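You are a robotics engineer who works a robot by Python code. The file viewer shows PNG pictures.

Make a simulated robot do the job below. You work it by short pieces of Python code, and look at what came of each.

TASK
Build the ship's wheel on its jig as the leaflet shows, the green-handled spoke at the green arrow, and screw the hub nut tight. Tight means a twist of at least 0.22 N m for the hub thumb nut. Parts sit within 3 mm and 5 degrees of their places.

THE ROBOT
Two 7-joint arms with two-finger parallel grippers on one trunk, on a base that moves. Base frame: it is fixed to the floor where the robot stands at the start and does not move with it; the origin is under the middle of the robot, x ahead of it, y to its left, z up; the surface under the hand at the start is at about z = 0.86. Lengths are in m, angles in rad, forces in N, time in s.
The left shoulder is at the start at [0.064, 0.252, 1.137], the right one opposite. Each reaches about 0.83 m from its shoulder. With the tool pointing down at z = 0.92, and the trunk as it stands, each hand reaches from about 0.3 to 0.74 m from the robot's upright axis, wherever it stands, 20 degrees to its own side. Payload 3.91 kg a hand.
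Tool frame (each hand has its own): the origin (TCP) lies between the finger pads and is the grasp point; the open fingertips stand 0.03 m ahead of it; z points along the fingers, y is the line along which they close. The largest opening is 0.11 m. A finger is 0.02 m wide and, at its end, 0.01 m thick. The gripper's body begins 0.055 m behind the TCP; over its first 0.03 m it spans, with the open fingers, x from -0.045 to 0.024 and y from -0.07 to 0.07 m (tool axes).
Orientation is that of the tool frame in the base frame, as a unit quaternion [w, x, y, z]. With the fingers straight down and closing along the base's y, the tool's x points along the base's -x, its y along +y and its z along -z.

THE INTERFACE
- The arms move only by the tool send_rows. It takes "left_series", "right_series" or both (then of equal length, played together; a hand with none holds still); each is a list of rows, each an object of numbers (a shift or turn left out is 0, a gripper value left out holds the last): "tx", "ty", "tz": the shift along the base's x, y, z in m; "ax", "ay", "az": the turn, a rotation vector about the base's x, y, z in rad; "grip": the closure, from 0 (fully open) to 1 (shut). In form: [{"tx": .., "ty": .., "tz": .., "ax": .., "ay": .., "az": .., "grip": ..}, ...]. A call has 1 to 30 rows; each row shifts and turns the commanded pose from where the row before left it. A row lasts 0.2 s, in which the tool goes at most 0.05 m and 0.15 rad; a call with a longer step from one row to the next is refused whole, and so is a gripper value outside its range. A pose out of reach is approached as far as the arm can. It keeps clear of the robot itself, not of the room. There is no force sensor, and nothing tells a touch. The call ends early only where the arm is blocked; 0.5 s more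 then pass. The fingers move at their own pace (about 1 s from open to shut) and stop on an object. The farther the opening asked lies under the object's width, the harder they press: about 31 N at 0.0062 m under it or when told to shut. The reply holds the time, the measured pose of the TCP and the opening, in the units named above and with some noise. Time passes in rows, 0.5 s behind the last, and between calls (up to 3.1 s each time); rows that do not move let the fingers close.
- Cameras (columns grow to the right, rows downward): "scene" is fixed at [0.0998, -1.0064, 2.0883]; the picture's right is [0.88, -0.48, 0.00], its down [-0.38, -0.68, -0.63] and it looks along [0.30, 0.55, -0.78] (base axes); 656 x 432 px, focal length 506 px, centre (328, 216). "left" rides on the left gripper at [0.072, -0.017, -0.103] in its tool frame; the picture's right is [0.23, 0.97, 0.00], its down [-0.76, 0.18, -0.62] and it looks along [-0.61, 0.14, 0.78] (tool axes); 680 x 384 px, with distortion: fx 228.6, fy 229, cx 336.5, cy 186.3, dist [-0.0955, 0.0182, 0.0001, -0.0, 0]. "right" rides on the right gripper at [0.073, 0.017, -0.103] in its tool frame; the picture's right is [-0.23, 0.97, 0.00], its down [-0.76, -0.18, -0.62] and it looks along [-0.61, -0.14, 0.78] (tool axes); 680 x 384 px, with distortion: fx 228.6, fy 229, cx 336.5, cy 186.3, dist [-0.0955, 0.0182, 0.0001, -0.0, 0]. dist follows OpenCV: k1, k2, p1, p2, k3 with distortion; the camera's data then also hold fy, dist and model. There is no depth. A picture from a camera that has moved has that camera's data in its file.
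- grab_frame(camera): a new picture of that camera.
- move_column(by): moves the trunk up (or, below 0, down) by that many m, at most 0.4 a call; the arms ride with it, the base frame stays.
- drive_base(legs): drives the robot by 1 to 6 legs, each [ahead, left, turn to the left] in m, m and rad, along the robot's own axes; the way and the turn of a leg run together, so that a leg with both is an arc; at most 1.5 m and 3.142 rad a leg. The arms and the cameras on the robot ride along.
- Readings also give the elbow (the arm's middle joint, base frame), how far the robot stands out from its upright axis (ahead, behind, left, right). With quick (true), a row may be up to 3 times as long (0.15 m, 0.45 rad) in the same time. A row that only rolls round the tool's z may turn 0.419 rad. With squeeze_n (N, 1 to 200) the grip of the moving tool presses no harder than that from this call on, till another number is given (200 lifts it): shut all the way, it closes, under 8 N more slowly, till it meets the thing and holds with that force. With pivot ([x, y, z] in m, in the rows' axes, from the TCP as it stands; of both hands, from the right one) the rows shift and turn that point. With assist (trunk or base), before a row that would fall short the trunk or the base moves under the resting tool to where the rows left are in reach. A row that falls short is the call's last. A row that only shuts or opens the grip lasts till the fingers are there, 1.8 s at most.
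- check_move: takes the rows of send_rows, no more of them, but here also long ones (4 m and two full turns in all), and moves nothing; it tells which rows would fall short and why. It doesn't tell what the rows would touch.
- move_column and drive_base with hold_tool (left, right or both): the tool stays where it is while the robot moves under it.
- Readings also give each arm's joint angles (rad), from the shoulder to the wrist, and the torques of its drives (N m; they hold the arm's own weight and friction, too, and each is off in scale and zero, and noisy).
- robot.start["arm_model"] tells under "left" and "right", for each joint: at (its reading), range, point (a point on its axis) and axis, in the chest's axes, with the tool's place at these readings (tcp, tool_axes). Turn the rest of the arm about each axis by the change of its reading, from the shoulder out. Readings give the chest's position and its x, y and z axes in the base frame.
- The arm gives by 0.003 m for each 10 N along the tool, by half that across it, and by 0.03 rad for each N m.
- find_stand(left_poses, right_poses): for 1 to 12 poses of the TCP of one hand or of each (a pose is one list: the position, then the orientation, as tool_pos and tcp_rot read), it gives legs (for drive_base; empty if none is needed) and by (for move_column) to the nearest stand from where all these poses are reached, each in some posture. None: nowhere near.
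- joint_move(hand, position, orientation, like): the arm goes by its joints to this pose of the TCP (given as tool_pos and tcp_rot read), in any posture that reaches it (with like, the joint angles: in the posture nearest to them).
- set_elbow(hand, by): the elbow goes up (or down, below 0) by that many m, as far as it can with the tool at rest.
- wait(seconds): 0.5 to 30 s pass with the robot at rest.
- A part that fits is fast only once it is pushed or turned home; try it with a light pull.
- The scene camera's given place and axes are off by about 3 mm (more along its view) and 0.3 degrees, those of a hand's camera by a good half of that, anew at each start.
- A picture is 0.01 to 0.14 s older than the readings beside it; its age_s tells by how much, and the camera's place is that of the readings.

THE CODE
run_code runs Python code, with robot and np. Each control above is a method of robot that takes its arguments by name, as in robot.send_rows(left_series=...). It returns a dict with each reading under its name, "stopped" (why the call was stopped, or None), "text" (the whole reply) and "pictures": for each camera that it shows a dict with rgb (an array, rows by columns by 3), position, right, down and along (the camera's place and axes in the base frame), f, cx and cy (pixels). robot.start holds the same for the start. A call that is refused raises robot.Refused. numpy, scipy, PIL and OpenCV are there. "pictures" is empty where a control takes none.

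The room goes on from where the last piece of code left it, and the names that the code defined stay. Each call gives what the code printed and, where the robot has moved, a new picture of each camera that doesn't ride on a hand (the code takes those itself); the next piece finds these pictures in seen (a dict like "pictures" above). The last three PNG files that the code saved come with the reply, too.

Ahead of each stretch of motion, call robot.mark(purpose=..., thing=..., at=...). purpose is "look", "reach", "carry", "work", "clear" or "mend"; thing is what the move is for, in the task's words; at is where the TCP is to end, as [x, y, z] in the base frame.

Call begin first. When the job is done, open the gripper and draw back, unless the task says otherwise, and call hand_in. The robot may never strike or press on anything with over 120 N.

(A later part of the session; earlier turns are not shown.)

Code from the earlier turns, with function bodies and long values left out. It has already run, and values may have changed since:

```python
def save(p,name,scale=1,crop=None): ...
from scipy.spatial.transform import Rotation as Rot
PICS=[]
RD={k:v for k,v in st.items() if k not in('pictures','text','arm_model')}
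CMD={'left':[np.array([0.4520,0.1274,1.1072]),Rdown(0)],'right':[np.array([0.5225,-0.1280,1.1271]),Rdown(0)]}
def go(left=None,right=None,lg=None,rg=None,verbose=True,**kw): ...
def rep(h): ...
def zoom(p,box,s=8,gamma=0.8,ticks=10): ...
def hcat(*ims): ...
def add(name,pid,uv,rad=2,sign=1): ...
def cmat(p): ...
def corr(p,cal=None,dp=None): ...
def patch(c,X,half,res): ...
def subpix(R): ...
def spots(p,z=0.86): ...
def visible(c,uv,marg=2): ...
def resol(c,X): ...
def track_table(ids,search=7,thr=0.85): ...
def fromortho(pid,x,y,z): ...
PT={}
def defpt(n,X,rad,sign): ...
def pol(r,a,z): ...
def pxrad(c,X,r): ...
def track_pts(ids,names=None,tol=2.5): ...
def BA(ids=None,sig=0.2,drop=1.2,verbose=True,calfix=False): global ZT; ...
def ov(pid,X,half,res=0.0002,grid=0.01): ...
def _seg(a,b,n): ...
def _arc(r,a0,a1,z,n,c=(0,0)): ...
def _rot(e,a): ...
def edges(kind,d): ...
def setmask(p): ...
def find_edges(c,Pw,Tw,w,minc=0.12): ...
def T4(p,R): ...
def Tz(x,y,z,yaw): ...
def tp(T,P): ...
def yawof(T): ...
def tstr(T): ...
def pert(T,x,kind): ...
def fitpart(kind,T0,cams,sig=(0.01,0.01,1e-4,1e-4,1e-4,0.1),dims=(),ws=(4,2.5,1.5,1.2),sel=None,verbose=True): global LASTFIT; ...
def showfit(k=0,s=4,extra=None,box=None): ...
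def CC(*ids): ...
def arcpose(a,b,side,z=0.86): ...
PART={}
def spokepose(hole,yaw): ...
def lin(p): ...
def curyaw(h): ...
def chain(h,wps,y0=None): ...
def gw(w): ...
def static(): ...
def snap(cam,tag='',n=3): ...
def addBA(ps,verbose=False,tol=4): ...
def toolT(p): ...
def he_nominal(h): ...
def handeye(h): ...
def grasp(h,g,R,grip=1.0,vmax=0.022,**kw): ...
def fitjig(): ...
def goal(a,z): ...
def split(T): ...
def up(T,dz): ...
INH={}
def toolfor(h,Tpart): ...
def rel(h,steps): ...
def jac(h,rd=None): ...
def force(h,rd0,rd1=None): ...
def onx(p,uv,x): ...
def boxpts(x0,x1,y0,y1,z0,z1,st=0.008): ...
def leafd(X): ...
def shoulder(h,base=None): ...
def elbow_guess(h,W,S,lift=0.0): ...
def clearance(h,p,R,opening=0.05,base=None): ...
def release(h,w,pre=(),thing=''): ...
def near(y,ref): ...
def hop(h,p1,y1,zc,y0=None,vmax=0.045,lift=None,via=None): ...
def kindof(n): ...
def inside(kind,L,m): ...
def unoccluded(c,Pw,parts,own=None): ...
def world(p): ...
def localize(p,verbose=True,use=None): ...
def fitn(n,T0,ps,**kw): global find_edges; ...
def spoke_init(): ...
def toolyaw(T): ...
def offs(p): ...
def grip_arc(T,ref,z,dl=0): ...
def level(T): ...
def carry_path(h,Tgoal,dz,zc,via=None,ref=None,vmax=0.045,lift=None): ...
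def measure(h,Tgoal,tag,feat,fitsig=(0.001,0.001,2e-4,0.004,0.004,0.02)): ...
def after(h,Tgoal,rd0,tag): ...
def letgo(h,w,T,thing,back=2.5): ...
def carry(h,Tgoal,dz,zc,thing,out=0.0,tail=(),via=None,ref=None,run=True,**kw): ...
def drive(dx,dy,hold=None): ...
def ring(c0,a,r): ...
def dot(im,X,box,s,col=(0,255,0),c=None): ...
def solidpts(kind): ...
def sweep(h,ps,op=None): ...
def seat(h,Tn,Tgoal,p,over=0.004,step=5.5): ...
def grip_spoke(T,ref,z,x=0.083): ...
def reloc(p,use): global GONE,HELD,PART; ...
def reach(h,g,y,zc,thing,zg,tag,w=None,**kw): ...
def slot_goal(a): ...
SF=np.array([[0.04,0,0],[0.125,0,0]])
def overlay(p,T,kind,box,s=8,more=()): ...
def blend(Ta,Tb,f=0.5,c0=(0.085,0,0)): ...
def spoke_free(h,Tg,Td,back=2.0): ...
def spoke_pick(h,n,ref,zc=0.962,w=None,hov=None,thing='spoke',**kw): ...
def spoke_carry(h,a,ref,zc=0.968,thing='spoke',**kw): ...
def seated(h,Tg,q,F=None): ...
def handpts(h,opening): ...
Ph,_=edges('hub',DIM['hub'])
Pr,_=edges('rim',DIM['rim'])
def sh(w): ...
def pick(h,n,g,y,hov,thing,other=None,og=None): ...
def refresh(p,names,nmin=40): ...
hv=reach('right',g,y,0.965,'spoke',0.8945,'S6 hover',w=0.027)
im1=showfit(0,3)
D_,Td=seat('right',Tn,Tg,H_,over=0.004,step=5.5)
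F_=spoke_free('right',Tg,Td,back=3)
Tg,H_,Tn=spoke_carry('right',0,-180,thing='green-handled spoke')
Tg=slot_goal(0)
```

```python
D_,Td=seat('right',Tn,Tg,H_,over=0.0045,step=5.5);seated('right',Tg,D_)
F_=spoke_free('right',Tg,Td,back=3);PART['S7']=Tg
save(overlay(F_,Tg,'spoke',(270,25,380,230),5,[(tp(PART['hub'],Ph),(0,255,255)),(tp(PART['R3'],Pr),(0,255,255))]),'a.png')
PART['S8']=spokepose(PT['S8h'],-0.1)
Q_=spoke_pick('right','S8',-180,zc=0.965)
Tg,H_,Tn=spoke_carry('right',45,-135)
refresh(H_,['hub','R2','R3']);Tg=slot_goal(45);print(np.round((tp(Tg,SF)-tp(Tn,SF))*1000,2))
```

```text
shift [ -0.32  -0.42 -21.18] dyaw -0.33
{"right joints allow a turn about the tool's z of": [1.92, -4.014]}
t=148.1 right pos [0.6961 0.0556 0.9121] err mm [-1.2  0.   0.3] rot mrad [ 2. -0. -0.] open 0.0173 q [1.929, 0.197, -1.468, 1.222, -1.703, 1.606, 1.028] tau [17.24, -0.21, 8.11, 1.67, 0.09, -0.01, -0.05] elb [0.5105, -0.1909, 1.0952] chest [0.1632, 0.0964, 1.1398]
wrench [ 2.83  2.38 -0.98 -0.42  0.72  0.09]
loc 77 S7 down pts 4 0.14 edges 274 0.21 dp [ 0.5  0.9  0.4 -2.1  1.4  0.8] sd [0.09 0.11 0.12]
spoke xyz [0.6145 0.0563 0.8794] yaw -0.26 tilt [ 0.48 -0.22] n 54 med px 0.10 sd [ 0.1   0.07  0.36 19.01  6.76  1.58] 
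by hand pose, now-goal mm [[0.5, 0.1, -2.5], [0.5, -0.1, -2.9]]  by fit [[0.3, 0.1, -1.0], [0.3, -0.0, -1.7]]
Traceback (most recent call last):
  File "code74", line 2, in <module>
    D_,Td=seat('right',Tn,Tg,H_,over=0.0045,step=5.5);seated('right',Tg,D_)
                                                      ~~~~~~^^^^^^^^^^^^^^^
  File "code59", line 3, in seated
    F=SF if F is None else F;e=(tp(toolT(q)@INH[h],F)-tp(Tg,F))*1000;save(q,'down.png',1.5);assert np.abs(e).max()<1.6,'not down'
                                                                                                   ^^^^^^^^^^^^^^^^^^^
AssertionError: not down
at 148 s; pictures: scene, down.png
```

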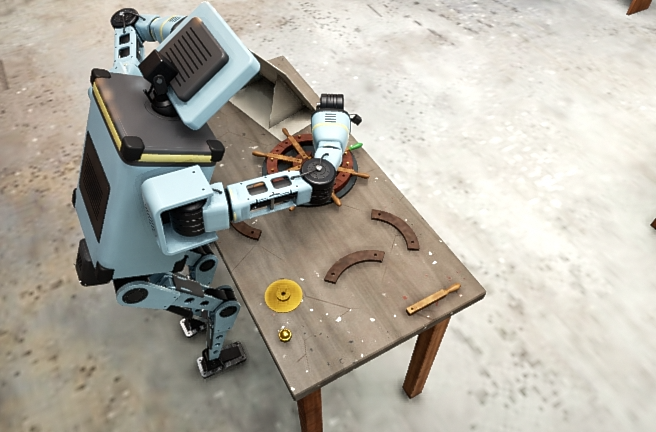

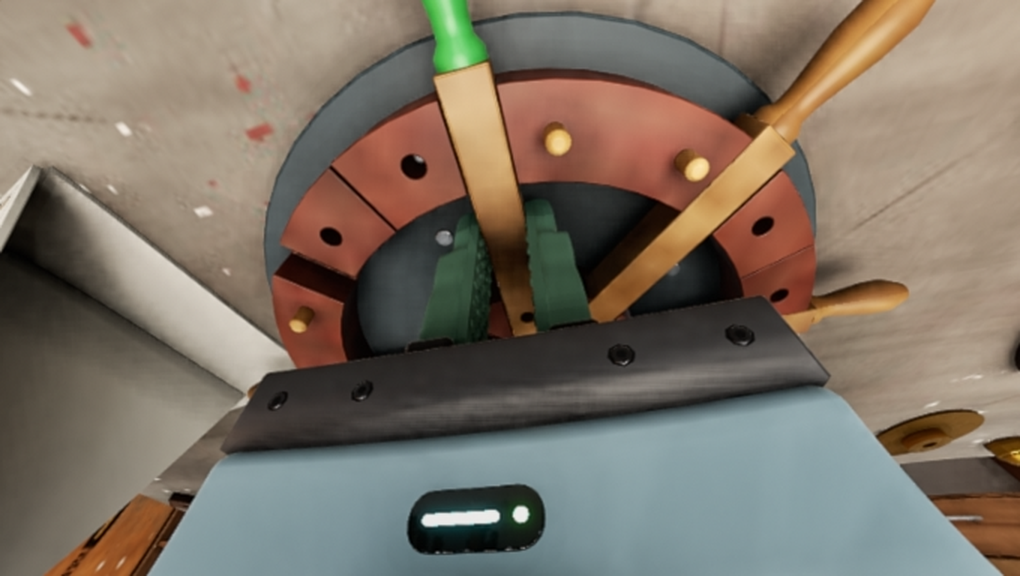

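```python
def seated(h,Tg,q,F=None):
    F=SF if F is None else F;e=(tp(toolT(q)@INH[h],F)-tp(Tg,F))*1000;save(q,'down.png',1.5);assert np.abs(e[:,:2]).max()<1.6 and e[:,2].max()<1.0 and e[:,2].min()>-3.2,'not down'
    return float(np.clip((toolT(q)[2,3]-CMD[h][0][2])*1000,0.3,4))
F_=spoke_free('right',Tg,Td,back=0.5);PART['S7']=Tg
save(overlay(F_,Tg,'spoke',(270,25,380,230),5,[(tp(PART['hub'],Ph),(0,255,255)),(tp(PART['R3'],Pr),(0,255,255))]),'a.png')
PART['S8']=spokepose(PT['S8h'],-0.1)
Q_=spoke_pick('right','S8',-180,zc=0.965)
Tg,H_,Tn=spoke_carry('right',45,-135)
refresh(H_,['hub','R2','R3']);Tg=slot_goal(45);print(np.round((tp(Tg,SF)-tp(Tn,SF))*1000,2))
```

```text
{"right joints allow a turn about the tool's z of": [1.92, -4.014]}
t=148.7 right pos [0.6975 0.0551 0.9121] err mm [ 0.2 -0.5 -0.2] rot mrad [ 0.  2. -0.] open 0.0301 q [1.929, 0.195, -1.468, 1.218, -1.703, 1.606, 1.025] tau [17.71, 0.04, 8.52, 2.04, -0.03, -0.08, 0.07] elb [0.5133, -0.19, 1.0943] chest [0.1634, 0.0964, 1.14]
loc 78 S7 free pts 3 0.12 edges 286 0.25 dp [-0.5  0.7 -0.1 -0.8  0.5  0.5] sd [0.09 0.11 0.12]
spoke xyz [0.6144 0.0563 0.8791] yaw -0.31 tilt [0.19 0.  ] n 72 med px 0.13 sd [0.1  0.07 0.33 1.   5.82 1.48] 
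free, now-goal [[0.2, 0.1, -1.0], [0.2, -0.1, -1.3]]
16 every row is in reach [(0, 6.0, ['S7'])] {'hand': 0.137, 'wrist': 0.149, 'fore': 0.193}
{"right joints allow a turn about the tool's z of": [3.142, -2.618]}
t=152.4 right pos [ 0.6511 -0.5438  0.9233] err mm [ 1.2 -0.3 -1.7] rot mrad [6. 4. 4.] open 0.0301 q [1.908, 1.077, -1.375, 0.815, -1.665, 1.587, -0.269] tau [13.21, 2.21, 6.21, 1.97, -0.07, -0.13, 0.06] elb [0.3624, -0.434, 1.1114] chest [0.1626, 0.0949, 1.1403]
loc 79 S8 hover pts 4 0.10 edges 102 0.19 dp [ 1.4 -0.1  0.3  1.4  0.1 -1.2] sd [0.22 0.19 0.2 ]
spoke xyz [ 0.5665 -0.5434  0.8597] yaw -0.07 tilt [-0.  0.] n 100 med px 0.15 sd [0.1  0.05 0.09 0.1  0.1  1.41] 
moved 0.5 mm
offset [ 3.9  0.5 -1.5] [6.1 4.6 4.5]
{"right joints allow a turn about the tool's z of": [3.142, -2.618]}
t=153.8 right pos [ 0.6478 -0.543   0.8944] err mm [ 2.2  1.  -0.9] rot mrad [ 4.  2. -2.] open 0.0174 q [1.841, 1.091, -1.374, 0.836, -1.648, 1.524, -0.253] tau [13.46, 3.09, 6.65, 1.15, 0.0, -0.06, -0.04] elb [0.3538, -0.4383, 1.1005] chest [0.1626, 0.0949, 1.1403]
loc 80 S8 held pts 2 0.09 edges 18 0.14 dp [ 0.9 -0.3 -0.4 -0.3 -0.4 -0.3] sd [0.27 0.43 0.35]
spoke xyz [ 0.5666 -0.5439  0.8596] yaw -0.00 tilt [0.02 0.01] n 57 med px 0.15 sd [0.08 0.07 0.19 2.   1.89 1.74] 
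before xyz [ 0.5665 -0.5434  0.8597] yaw -0.07 tilt [-0.  0.]
grip point in tool [ 3.44  0.19 16.  ] xyz [-0.0815  0.0008  0.0344] yaw -0.38 tilt [-0.26 -0.24] tool xyz [ 0.6482 -0.5437  0.8935] yaw -0.38 tilt [-0.28  0.24]
20 yaw -135.9 [0.6719 0.1136 0.9365] every row is in reach {'hand': 0.064, 'wrist': 0.083, 'fore': 0.137} reach 0.604
[(19, 6.0, ['hub', 'R2', 'S1', 'S7'])]
20 yaw -135.9 [0.6719 0.1136 0.9365] every row is in reach {'hand': 0.064, 'wrist': 0.083, 'fore': 0.137} reach 0.604
{"right joints allow a turn about the tool's z of": [2.618, -3.316]}
t=158.3 right pos [0.6736 0.1141 0.9355] err mm [ 1.7  0.5 -1. ] rot mrad [9. 6. 0.] open 0.0174 q [1.969, 0.075, -1.466, 1.199, -1.67, 1.632, 0.347] tau [17.45, 0.4, 8.28, 1.61, -0.08, -0.14, 0.04] elb [0.5126, -0.1463, 1.1103] chest [0.1627, 0.0949, 1.1401]
loc 81 S8 over pts 13 0.08 edges 291 0.26 dp [-1.1  0.3 -0.9 -0.3  0.6 -0.3] sd [0.11 0.09 0.15]
spoke xyz [0.616  0.0574 0.9019] yaw 44.62 tilt [ 0.08 -0.2 ] n 55 med px 0.11 sd [0.08 0.07 0.16 3.59 3.67 1.51] 
slip mm [[0.0, -0.0, -0.06], [0.0, -0.02, 0.04]]
feature error mm (goal-now) [[-2.13, -1.23, -21.93], [-2.03, -1.33, -22.05]] dyaw -0.09
refresh hub 10 [[0.23, -0.6], [0.23, -0.56]]
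refresh R2 155 [[-0.54, 0.01], [-0.37, 0.42]]
refresh R3 115 [[0.09, -0.73], [-0.39, -0.53]]
[[ -2.13  -1.23 -21.9 ]
 [ -2.44  -0.92 -22.07]]
at 158 s; pictures: scene, a.png, hov.png, over.png
```

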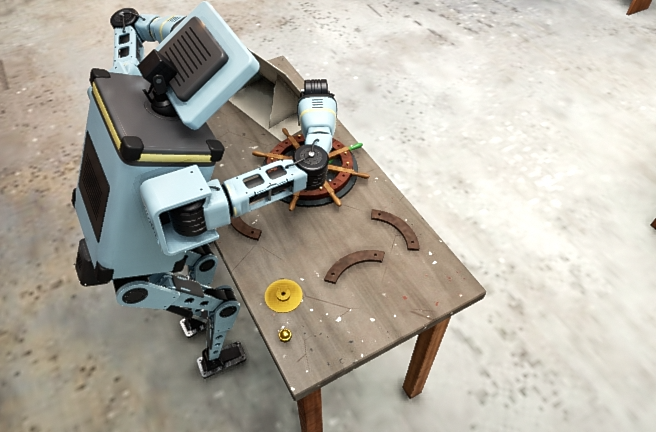

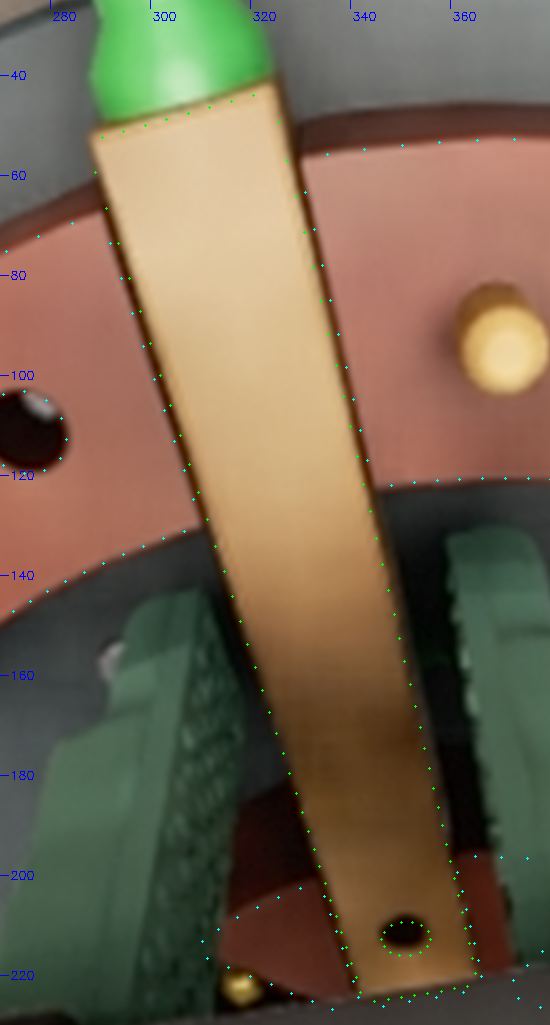

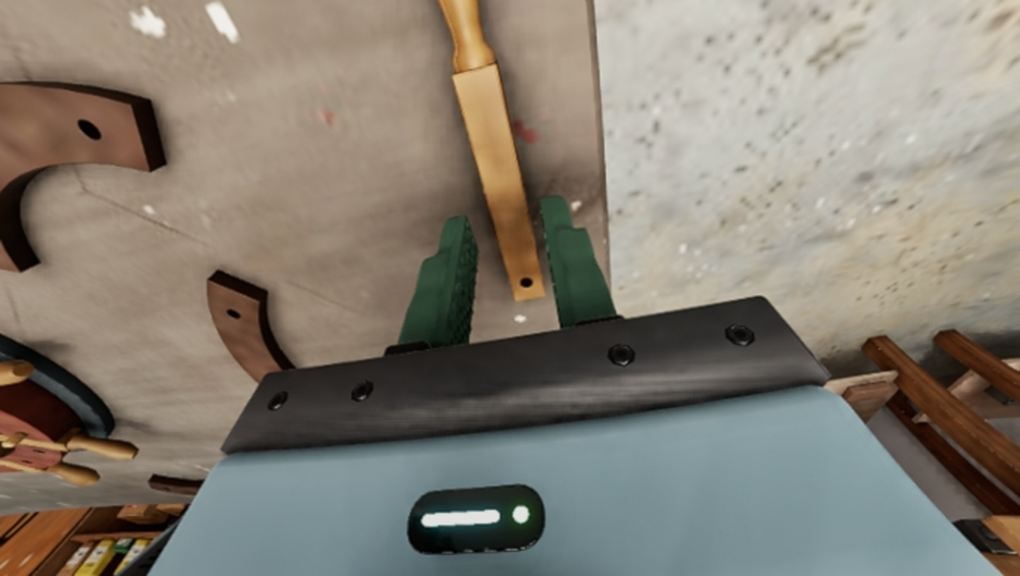

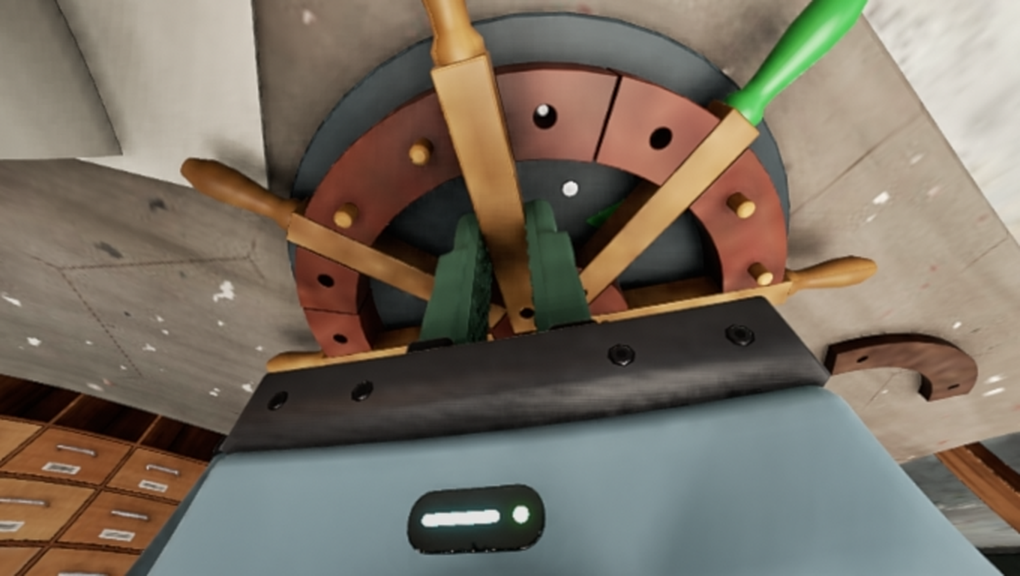

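```python
PART['hub']=PART['hub'].copy();PART['hub'][:2,3]+=[0.00015,-0.0004];Tg=slot_goal(45)
D_,Td=seat('right',Tn,Tg,H_,over=0.0045,step=5.5);bk=seated('right',Tg,D_)
F_=spoke_free('right',Tg,Td,back=bk);PART['S8']=Tg
save(overlay(F_,Tg,'spoke',(270,25,380,230),5,[(tp(PART['hub'],Ph),(0,255,255)),(tp(PART['R2'],Pr),(0,255,255))]),'a.png')
```

```text
shift [ -2.26  -1.34 -21.98] dyaw 0.56
{"right joints allow a turn about the tool's z of": [2.618, -3.316]}
t=159.9 right pos [0.6705 0.1117 0.923 ] err mm [ 0.8 -0.5 13. ] rot mrad [0. 0. 1.] open 0.0174 q [1.946, 0.082, -1.482, 1.216, -1.691, 1.613, 0.349] tau [6.8, -1.02, -0.06, 1.49, 0.45, -0.46, 0.15] elb [0.5122, -0.152, 1.1023] chest [0.1621, 0.0957, 1.1424]
wrench [ -0.92   4.03 -23.76  -0.31   0.14  -0.11]
loc 82 S8 down pts 12 0.08 edges 296 0.22 dp [-0.4  0.5 -0.4  0.6  1.4  0.4] sd [0.1  0.07 0.12]
spoke xyz [0.6125 0.0576 0.8884] yaw 43.75 tilt [0.06 0.49] n 41 med px 0.28 sd [ 0.14  0.11  0.52 14.32 16.73  2.4 ] 
by hand pose, now-goal mm [[-1.0, -0.6, 8.5], [-1.0, -0.6, 8.9]]  by fit [[-1.1, 1.4, 8.1], [0.3, -0.1, 7.6]]
Traceback (most recent call last):
  File "code76", line 3, in <module>
    D_,Td=seat('right',Tn,Tg,H_,over=0.0045,step=5.5);bk=seated('right',Tg,D_)
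                                                         ~~~~~~^^^^^^^^^^^^^^^
  File "code75", line 3, in seated
    F=SF if F is None else F;e=(tp(toolT(q)@INH[h],F)-tp(Tg,F))*1000;save(q,'down.png',1.5);assert np.abs(e[:,:2]).max()<1.6 and e[:,2].max()<1.0 and e[:,2].min()>-3.2,'not down'
                                                                                                   ^^^^^^^^^^^^^^^^^^^^^^^^^^^^^^^^^^^^^^^^^^^^^^^^^^^^^^^^^^^^^^^^^^^^
AssertionError: not down
at 160 s; pictures: scene, down.png
```

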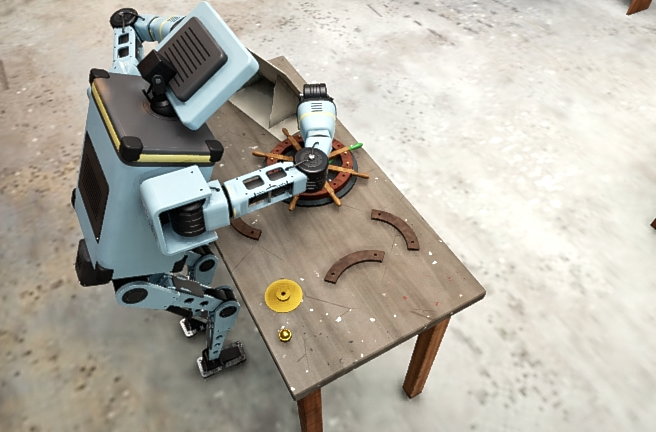

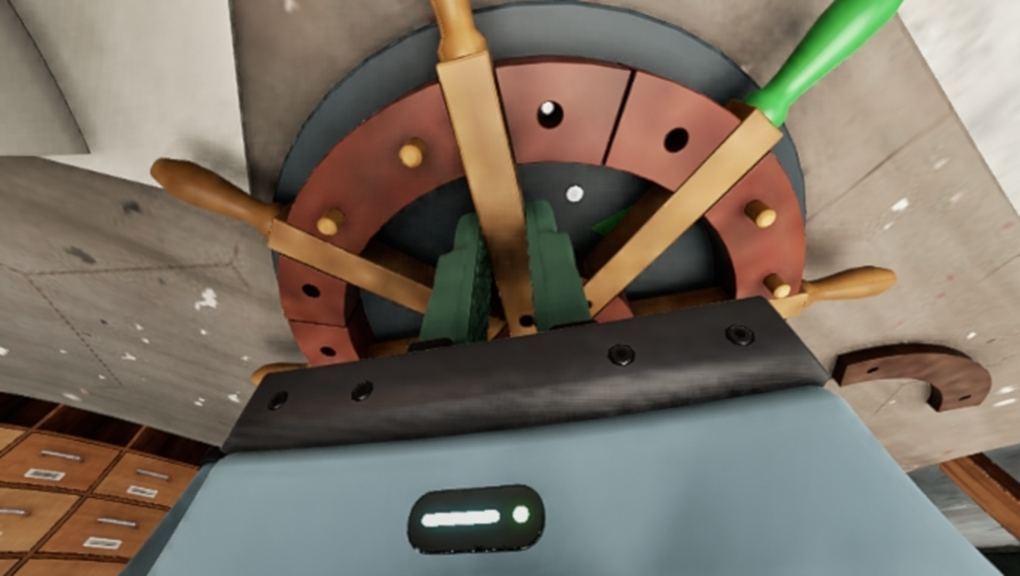

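```python
T0=toolT(D_)@INH['right'];best=[]
for a in(0,4,8,12):
    Ti=T0@T4([0.082,0,0.01],np.eye(3))@T4([0,0,0],Rot.from_euler('y',a,degrees=True))@T4([-0.082,0,-0.01],np.eye(3))
    T_=fitn('S8',Ti,[D_],sig=(0.002,0.002,3e-3,0.05,0.05,0.02),ws=(5,3,2,1.3));print(a,np.round((tp(T_,[[0.028,0,0],[0.04,0,0],[0.125,0,0]])-tp(Tg,[[0.028,0,0],[0.04,0,0],[0.125,0,0]]))@Tg[:3,:3]*1000,1).tolist());best.append(T_)
box=(270,25,400,230)
save(hcat(overlay(D_,best[2],'spoke',box,6,[(tp(PART['hub'],Ph),(0,255,255)),(tp(PART['R2'],Pr),(0,255,255))]),overlay(H_,Tn,'spoke',box,6,[(tp(PART['hub'],Ph),(0,255,255))])),'a.png')
Lc=snap('left','side view');save(Lc,'l.png',2)
```

```text
spoke xyz [0.612  0.057  0.8902] yaw 43.92 tilt [2.12 2.4 ] n 31 med px 0.24 sd [ 1.3   1.03  1.16 34.71 42.47  4.32] 
0 [[-0.6, 2.1, 8.6], [-0.6, 1.9, 8.0], [-0.8, 0.0, 3.2]]
spoke xyz [0.612  0.0544 0.8998] yaw 44.76 tilt [5.1  5.66] n 34 med px 0.10 sd [ 1.06  0.85  1.05 33.34 37.63  5.31] 
4 [[-2.7, 0.7, 16.1], [-2.8, 0.6, 14.5], [-3.6, -0.0, 3.2]]
spoke xyz [0.6128 0.0547 0.9025] yaw 44.98 tilt [6.57 7.01] n 43 med px 0.08 sd [ 1.03  0.83  0.88 30.88 35.89  6.97] 
8 [[-2.1, 0.4, 17.8], [-2.3, 0.4, 15.8], [-3.5, 0.1, 1.6]]
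spoke xyz [0.613  0.0548 0.9035] yaw 45.05 tilt [7.12 7.36] n 50 med px 0.11 sd [ 0.18  0.15  0.45 23.69 35.09  6.69] 
12 [[-1.8, 0.4, 18.5], [-2.0, 0.3, 16.3], [-3.4, 0.2, 1.1]]
at 160 s; pictures: a.png, l.png
```

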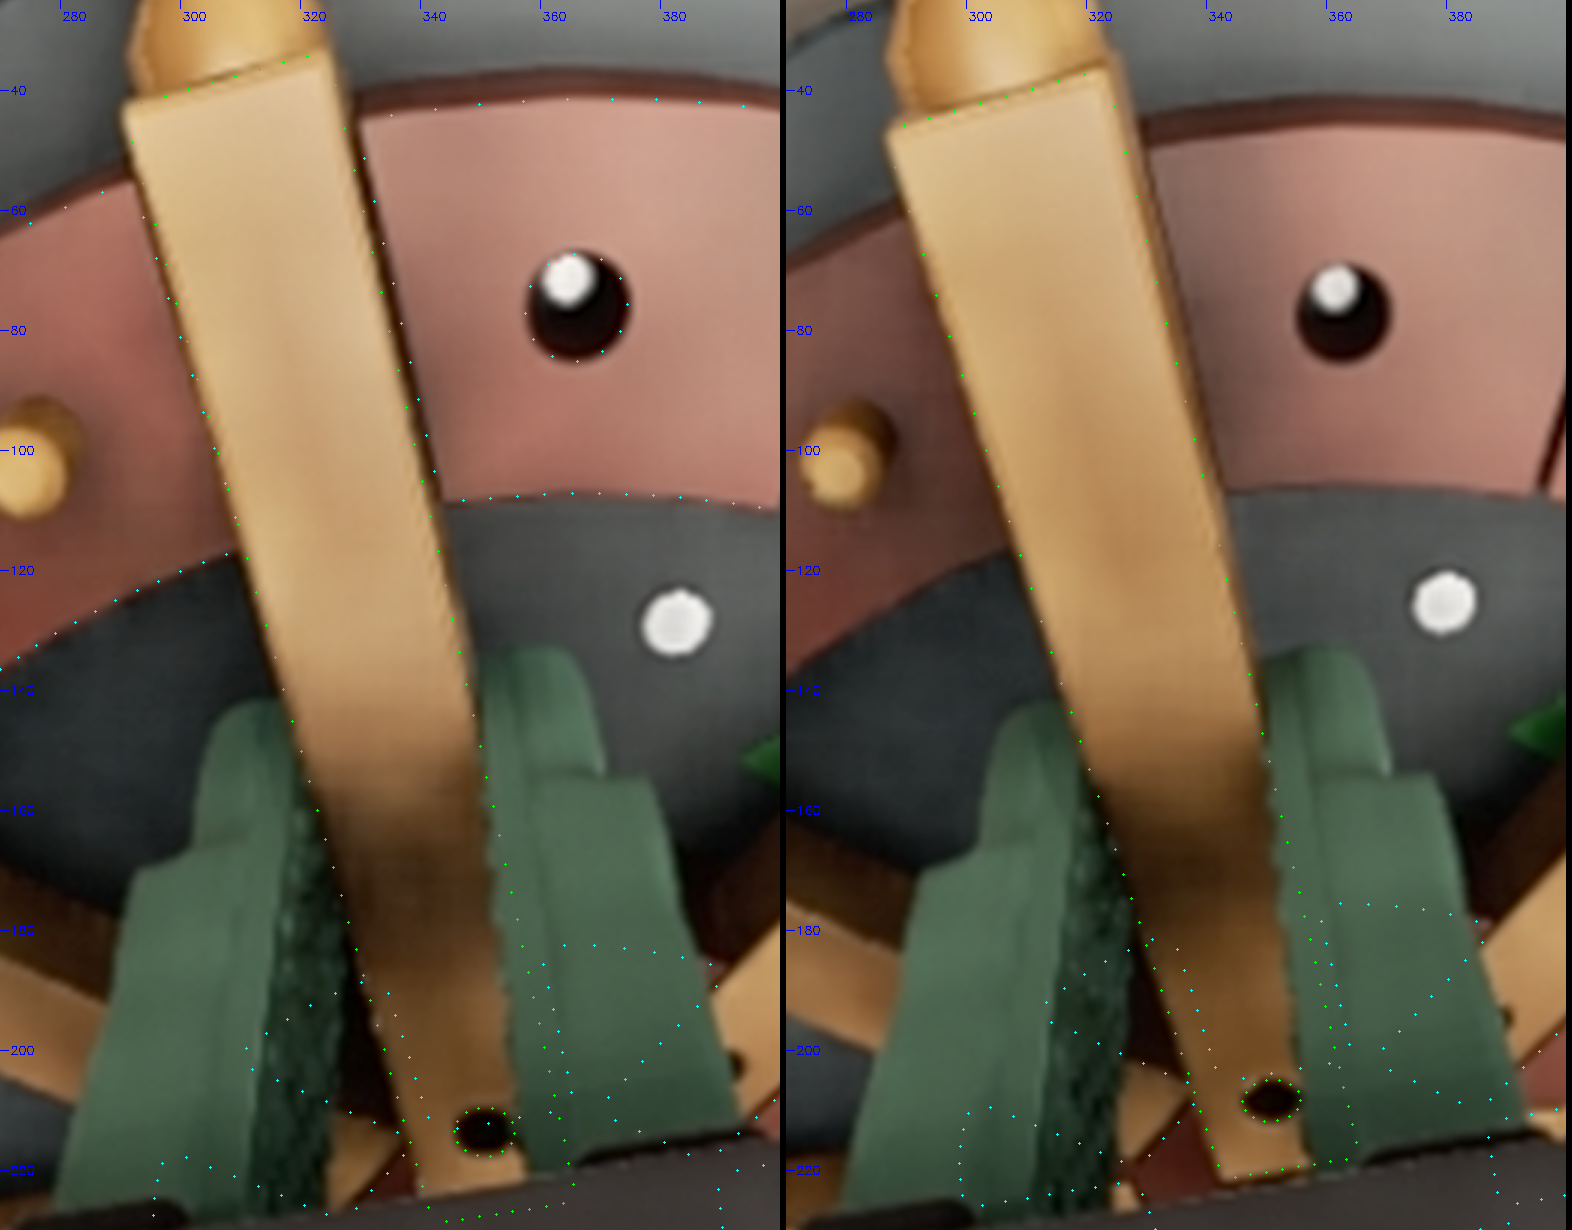

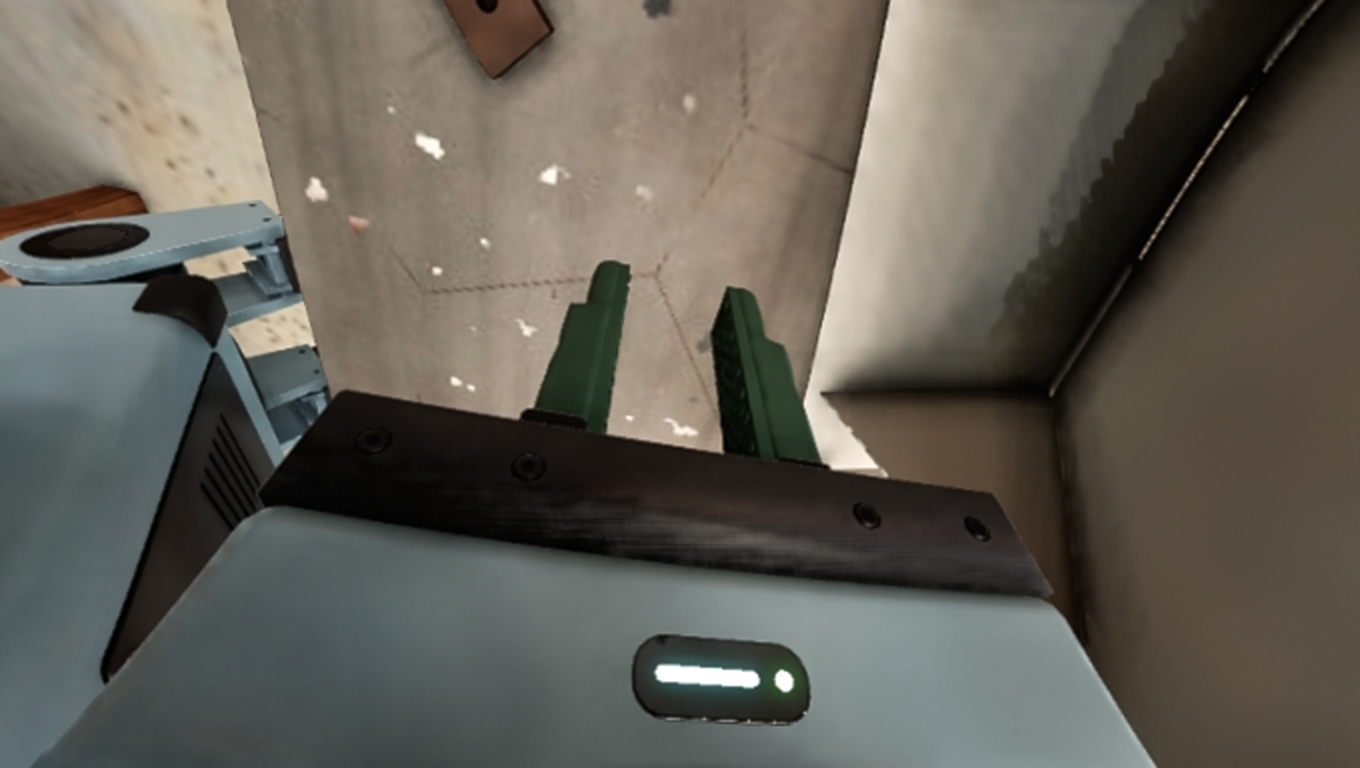

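```python
Ts=best[3];INH['right']=np.linalg.inv(toolT(D_))@Ts
F3=np.array([[0.028,0,0],[0.04,0,0],[0.125,0,0]])
robot.mark(purpose='mend',thing='spoke',at=split(toolfor('right',Tg))[0].tolist())
u=Tg[:3,0]*1.9-Tg[:3,1]*0.25
go(right=rel('right',[(0,0,7),(0,0,6),(u[0],u[1],0)]));print(force('right',H_['rd']).round(1))
M_=snap('right','S8 mend',4);localize(M_)
T_=fitn('S8',toolT(M_)@INH['right'],[M_],sig=(0.001,0.001,1e-3,0.02,0.02,0.02),ws=(4,3,2,1.3));print(np.round((tp(T_,F3)-tp(Tg,F3))@Tg[:3,:3]*1000,1).tolist(),np.round((tp(toolT(M_)@INH['right'],F3)-tp(Tg,F3))@Tg[:3,:3]*1000,1).tolist())
```

```text
{"right joints allow a turn about the tool's z of": [2.618, -3.316]}
t=160.9 right pos [0.6711 0.1135 0.9234] err mm [-0.1  0.1  0.4] rot mrad [ 0.  4. -1.] open 0.0174 q [1.95, 0.079, -1.48, 1.211, -1.686, 1.616, 0.347] tau [17.91, -0.38, 8.49, 1.56, 0.13, -0.07, -0.05] elb [0.5128, -0.1526, 1.1008] chest [0.1621, 0.0961, 1.1409]
[ 2.1  2.5  1.1 -0.5  0.6  0.1]
loc 84 S8 mend pts 12 0.10 edges 292 0.26 dp [-0.3 -0.5  0.4 -0.5  0.3 -1.4] sd [0.1  0.08 0.13]
spoke xyz [0.6136 0.0556 0.9035] yaw 45.09 tilt [7.19 7.1 ] n 48 med px 0.08 sd [ 0.16  0.14  0.35 13.51 16.99  3.48] 
[[-0.9, 0.5, 18.6], [-1.1, 0.5, 16.5], [-2.4, 0.4, 1.5]] [[-0.7, 0.5, 18.9], [-0.9, 0.4, 16.7], [-2.3, 0.3, 1.2]]
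at 161 s; pictures: scene
```

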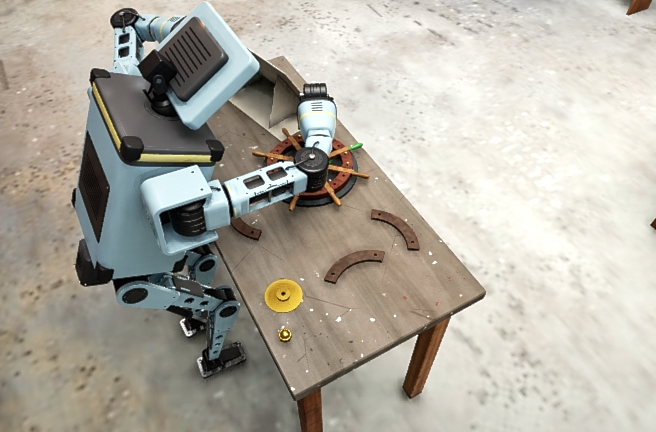

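```python
u=Tg[:3,0]*1.1-Tg[:3,1]*0.4;rd0=RD
go(right=rel('right',[(u[0],u[1],0),(0,0,-2),(0,0,-4),(0,0,-4),(0,0,-4.5)]));print(force('right',rd0).round(1))
D_=snap('right','S8 down2',4);localize(D_);print(tstr(toolT(D_)))
Td=fitn('S8',Tg,[D_],sig=(0.002,0.002,3e-3,0.05,0.05,0.02),ws=(5,3,2,1.3));print(np.round((tp(Td,F3)-tp(Tg,F3))@Tg[:3,:3]*1000,1).tolist())
save(overlay(D_,Tg,'spoke',box,6,[(tp(PART['hub'],Ph),(0,255,255)),(tp(PART['R2'],Pr),(0,255,255))]),'a.png')
```

```text
{"right joints allow a turn about the tool's z of": [2.618, -3.316]}
t=162.1 right pos [0.6733 0.1133 0.9199] err mm [ 1.  -0.6 11.4] rot mrad [10. -9.  1.] open 0.0174 q [1.941, 0.08, -1.482, 1.208, -1.698, 1.595, 0.34] tau [7.59, -0.07, 0.91, -0.45, -0.43, -0.24, -0.05] elb [0.5111, -0.1524, 1.0989] chest [0.1609, 0.0956, 1.142]
[  7.1   4.6 -23.4  -0.9   0.7   0. ]
loc 85 S8 down2 pts 12 0.06 edges 287 0.28 dp [ 0.1  1.3  0.  -1.3 -1.8 -1.3] sd [0.1  0.07 0.12]
xyz [0.6729 0.1145 0.9194] yaw 44.80 tilt [0.55 0.58]
spoke xyz [0.6129 0.0584 0.8829] yaw 43.83 tilt [1.55 0.44] n 41 med px 0.17 sd [ 1.29  1.02  1.   33.58 41.3   4.07] 
[[1.0, 2.4, 2.2], [1.0, 2.1, 1.9], [0.9, 0.1, -0.2]]
at 162 s; pictures: scene, a.png
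```

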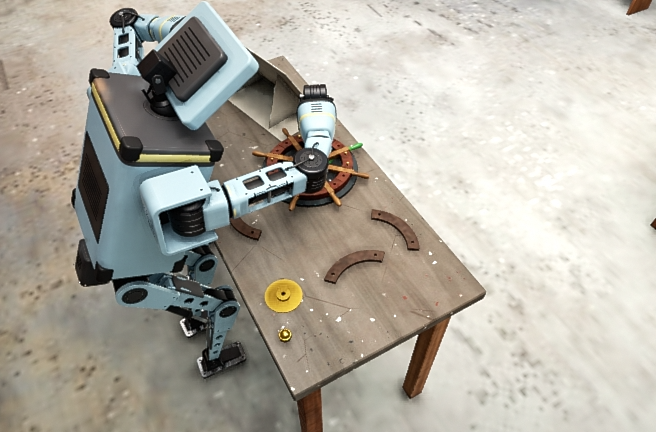

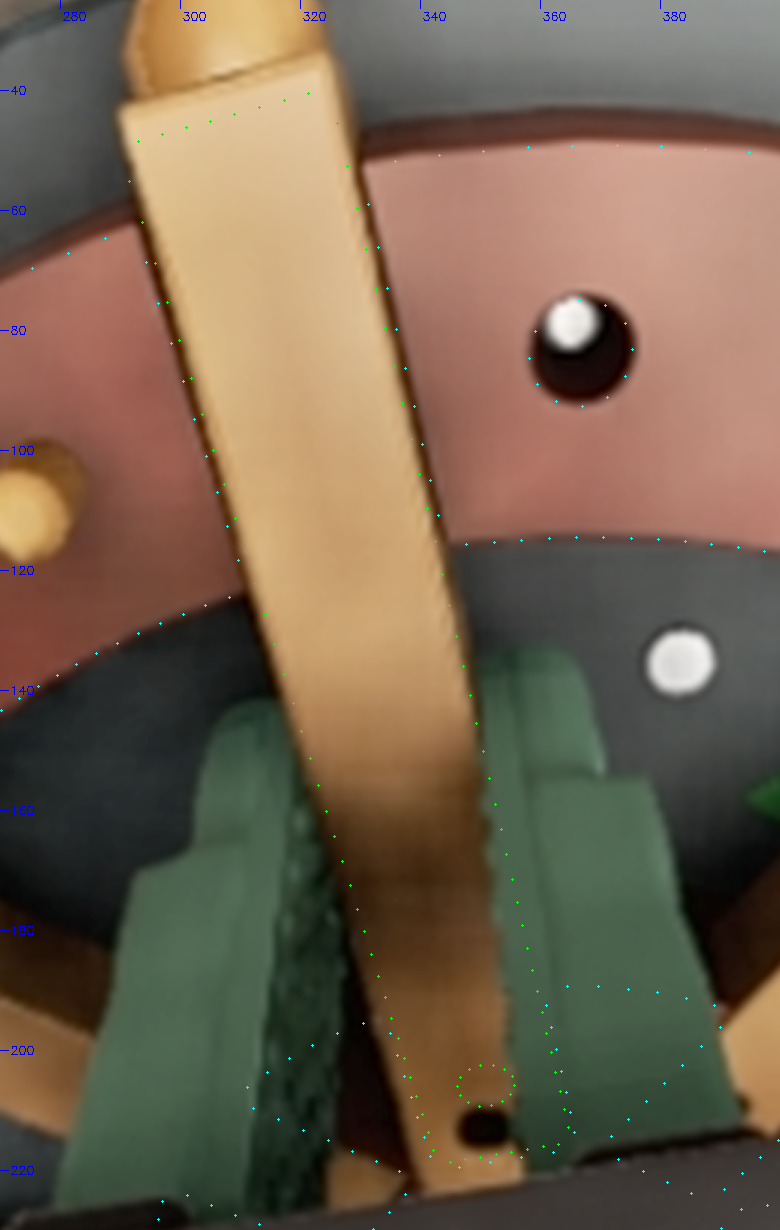

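```python
def pivot(T,a): return T@T4([0.082,0,0.01],np.eye(3))@T4([0,0,0],Rot.from_euler('y',a,degrees=True))@T4([-0.082,0,-0.01],np.eye(3))
res=[]
for a in(0,-2,-4):
    T_=fitn('S8',pivot(toolT(D_)@INH['right'],a),[D_],sig=(0.002,0.002,2e-3,0.03,0.03,0.02),ws=(4,3,2,1.3));print(a,np.round((tp(T_,F3)-tp(Tg,F3))@Tg[:3,:3]*1000,1).tolist());res.append(T_)
save(overlay(D_,res[1],'spoke',box,6,[(tp(PART['hub'],Ph),(0,255,255)),(tp(PART['R2'],Pr),(0,255,255))]),'a.png')
```

```text
spoke xyz [0.6151 0.0566 0.8967] yaw 45.05 tilt [5.72 5.11] n 48 med px 0.11 sd [ 0.14  0.13  0.39 17.52 24.07  4.01] 
0 [[1.1, 0.1, 13.0], [1.0, 0.1, 11.4], [0.2, -0.1, 0.0]]
spoke xyz [0.6151 0.0566 0.8963] yaw 45.00 tilt [5.25 5.06] n 48 med px 0.12 sd [ 0.14  0.13  0.4  17.5  24.26  3.55] 
-2 [[1.1, 0.1, 12.7], [1.0, 0.0, 11.2], [0.3, -0.2, 0.4]]
spoke xyz [0.6151 0.0565 0.8958] yaw 44.94 tilt [4.69 5.05] n 51 med px 0.13 sd [ 0.14  0.12  0.39 17.33 24.27  3.02] 
-4 [[1.1, 0.0, 12.4], [1.0, -0.0, 11.0], [0.4, -0.4, 0.8]]
at 162 s; pictures: a.png
```

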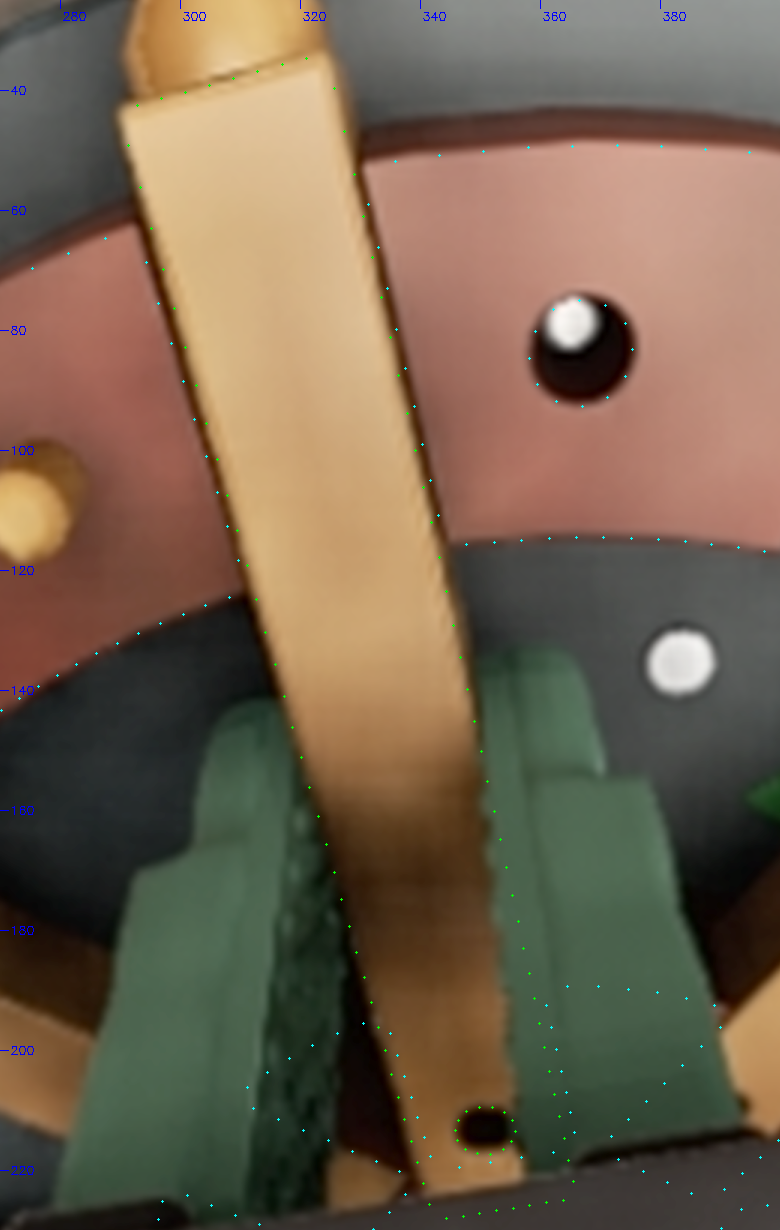

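```python
INH['right']=np.linalg.inv(toolT(D_))@res[1]
u=-Tg[:3,0]*1.6
go(right=rel('right',[(0,0,6),(u[0]*0.5,u[1]*0.5,4),(u[0]*0.5,u[1]*0.5,0),(0,0,-3),(0,0,-3.5),(0,0,-3.5)]));print(force('right',rd0).round(1))
D_=snap('right','S8 down3',4);localize(D_);print(tstr(toolT(D_)))
res=[]
for a in(-2,-7):
    T_=fitn('S8',pivot(toolT(D_)@INH['right'],a),[D_],sig=(0.002,0.002,2e-3,0.03,0.03,0.02),ws=(4,3,2,1.3));print(a,np.round((tp(T_,F3)-tp(Tg,F3))@Tg[:3,:3]*1000,1).tolist());res.append(T_)
save(overlay(D_,Tg,'spoke',box,6,[(tp(PART['hub'],Ph),(0,255,255)),(tp(PART['R2'],Pr),(0,255,255))]),'a.png')
```

```text
{"right joints allow a turn about the tool's z of": [2.618, -3.316]}
t=163.8 right pos [0.6716 0.1127 0.9134] err mm [ 0.5 -0.1  4.9] rot mrad [ 9. -7.  1.] open 0.0174 q [1.932, 0.086, -1.489, 1.216, -1.702, 1.59, 0.347] tau [14.55, -0.25, 6.13, 1.2, -0.13, -0.22, -0.01] elb [0.5138, -0.1549, 1.099] chest [0.1628, 0.097, 1.142]
[ 0.4  0.5 -7.6 -0.1 -0.2 -0. ]
loc 86 S8 down3 pts 12 0.08 edges 289 0.29 dp [-0.6  0.5  1.5  0.5  0.1 -0.7] sd [0.09 0.07 0.12]
xyz [0.672  0.1134 0.9122] yaw 44.74 tilt [0.29 0.42]
spoke xyz [0.6144 0.0548 0.8842] yaw 45.39 tilt [2.5  1.42] n 38 med px 0.11 sd [ 0.15  0.11  0.69 20.55 25.55  3.42] 
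-2 [[-0.5, -0.5, 2.9], [-0.5, -0.4, 2.3], [-0.6, -0.1, -1.8]]
spoke xyz [0.6144 0.0559 0.8794] yaw 44.86 tilt [ 0.21 -0.04] n 42 med px 0.06 sd [ 0.12  0.08  0.48 18.08 22.9   1.97] 
-7 [[0.3, 0.1, -0.6], [0.3, 0.0, -0.6], [0.3, -0.4, -0.8]]
at 164 s; pictures: scene, a.png
```

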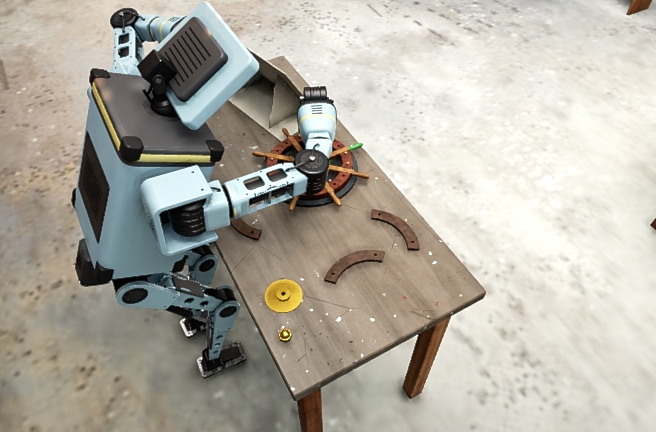

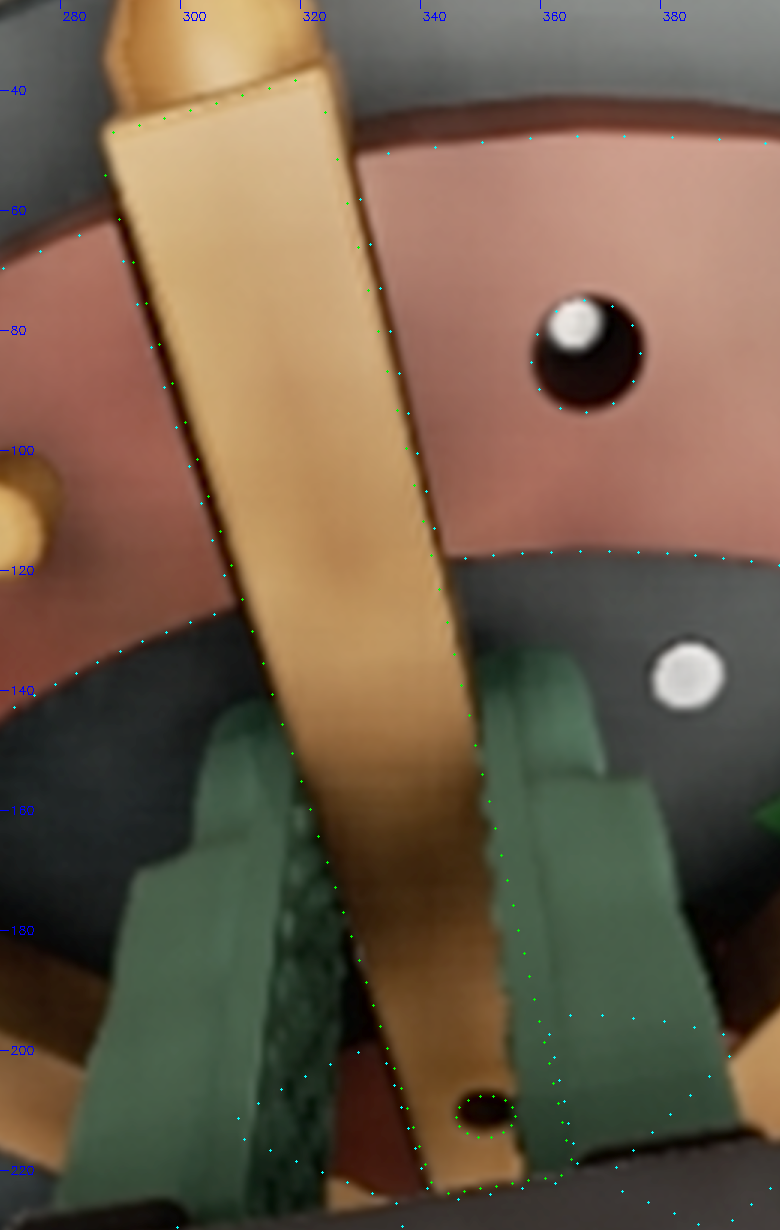

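```python
F_=spoke_free('right',Tg,res[1],back=4);PART['S8']=Tg
refresh(F_,['R2','R3'])
for n in('C3','C4'): PART[n]=fitn(n,PART[n],[PICS[79],PICS[19],PICS[7]]);
g,y=grip_arc(PART['C4'],-90,0.922)
hv=reach('right',g,y,0.968,'cover arc',0.8935,'C4 hover',w=0.046)
print(tstr(PART['C4']));fitn('C4',PART['C4'],[hv],ws=(6,4,2.5,1.5,1.2),dims=('ri','ro','rh','a'));print(offs(hv))
save(hv,'hov.png',1.5);Sc=snap('scene','8 spokes',6);save(zoom(Sc,(235,110,385,225),8),'a.png')
```

```text
{"right joints allow a turn about the tool's z of": [2.618, -3.316]}
t=164.5 right pos [0.672  0.1132 0.9115] err mm [ 0.9  0.4 -1. ] rot mrad [ 2.  1. -2.] open 0.03 q [1.934, 0.079, -1.491, 1.208, -1.696, 1.599, 0.346] tau [17.72, -0.77, 8.4, 1.39, 0.1, -0.01, -0.07] elb [0.5131, -0.151, 1.0975] chest [0.1621, 0.0975, 1.1406]
loc 87 S8 free pts 13 0.06 edges 307 0.33 dp [-0.4  0.1 -0.4 -0.5 -1.2  1.4] sd [0.09 0.06 0.12]
spoke xyz [0.6144 0.0559 0.8794] yaw 44.88 tilt [0.16 0.  ] n 76 med px 0.11 sd [0.09 0.06 0.29 1.   7.44 1.36] 
free, now-goal [[0.2, 0.2, -0.7], [0.5, -0.1, -0.9]]
refresh R2 176 [[0.13, -0.19], [0.22, 0.01]]
refresh R3 96 [[-0.17, -0.06], [-0.13, -0.07]]
cover xyz [ 0.5454 -0.4473  0.8598] yaw 88.60 tilt [0. 0.] n 257 med px 0.13 sd [0.08 0.07 0.07 0.1  0.1  1.32] 
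cover xyz [ 0.6223 -0.3138  0.8599] yaw 12.08 tilt [-0.  0.] n 334 med px 0.13 sd [0.06 0.1  0.06 0.1  0.1  0.9 ] 
12 every row is in reach [(0, 6.0, ['S8'])] {'hand': 0.071, 'wrist': 0.085, 'fore': 0.139}
{"right joints allow a turn about the tool's z of": [4.363, -1.396]}
t=167.4 right pos [ 0.7448 -0.2872  0.9212] err mm [ 0.6  0.5 -0.8] rot mrad [-6.  2. -3.] open 0.0459 q [1.93, 0.742, -1.449, 1.073, -1.669, 1.58, -1.45] tau [16.9, 0.73, 7.71, 0.85, -0.11, -0.11, -0.02] elb [0.4443, -0.36, 1.1108] chest [0.1612, 0.0969, 1.1446]
loc 88 C4 hover pts 4 0.08 edges 0 0.00 dp [ 0.8  0.7 -0.6  0.3 -1.   0.7] sd [0.17 0.23 0.28]
xyz [ 0.6223 -0.3138  0.8599] yaw 12.08 tilt [-0.  0.]
cover xyz [ 0.6223 -0.3133  0.8599] yaw 11.81 tilt [-0.  0.] n 138 med px 0.23 sd [0.11 0.11 0.09 0.1  0.1  1.29] {'ri': np.float64(0.10848), 'ro': np.float64(0.14139), 'rh': np.float64(0.00468), 'a': np.float64(44.86511)}
(array([ 0.0007, -0.0002, -0.0016]), array([-0.0057,  0.0026, -0.0017]))
at 167 s; pictures: scene, hov.png, a.png
```

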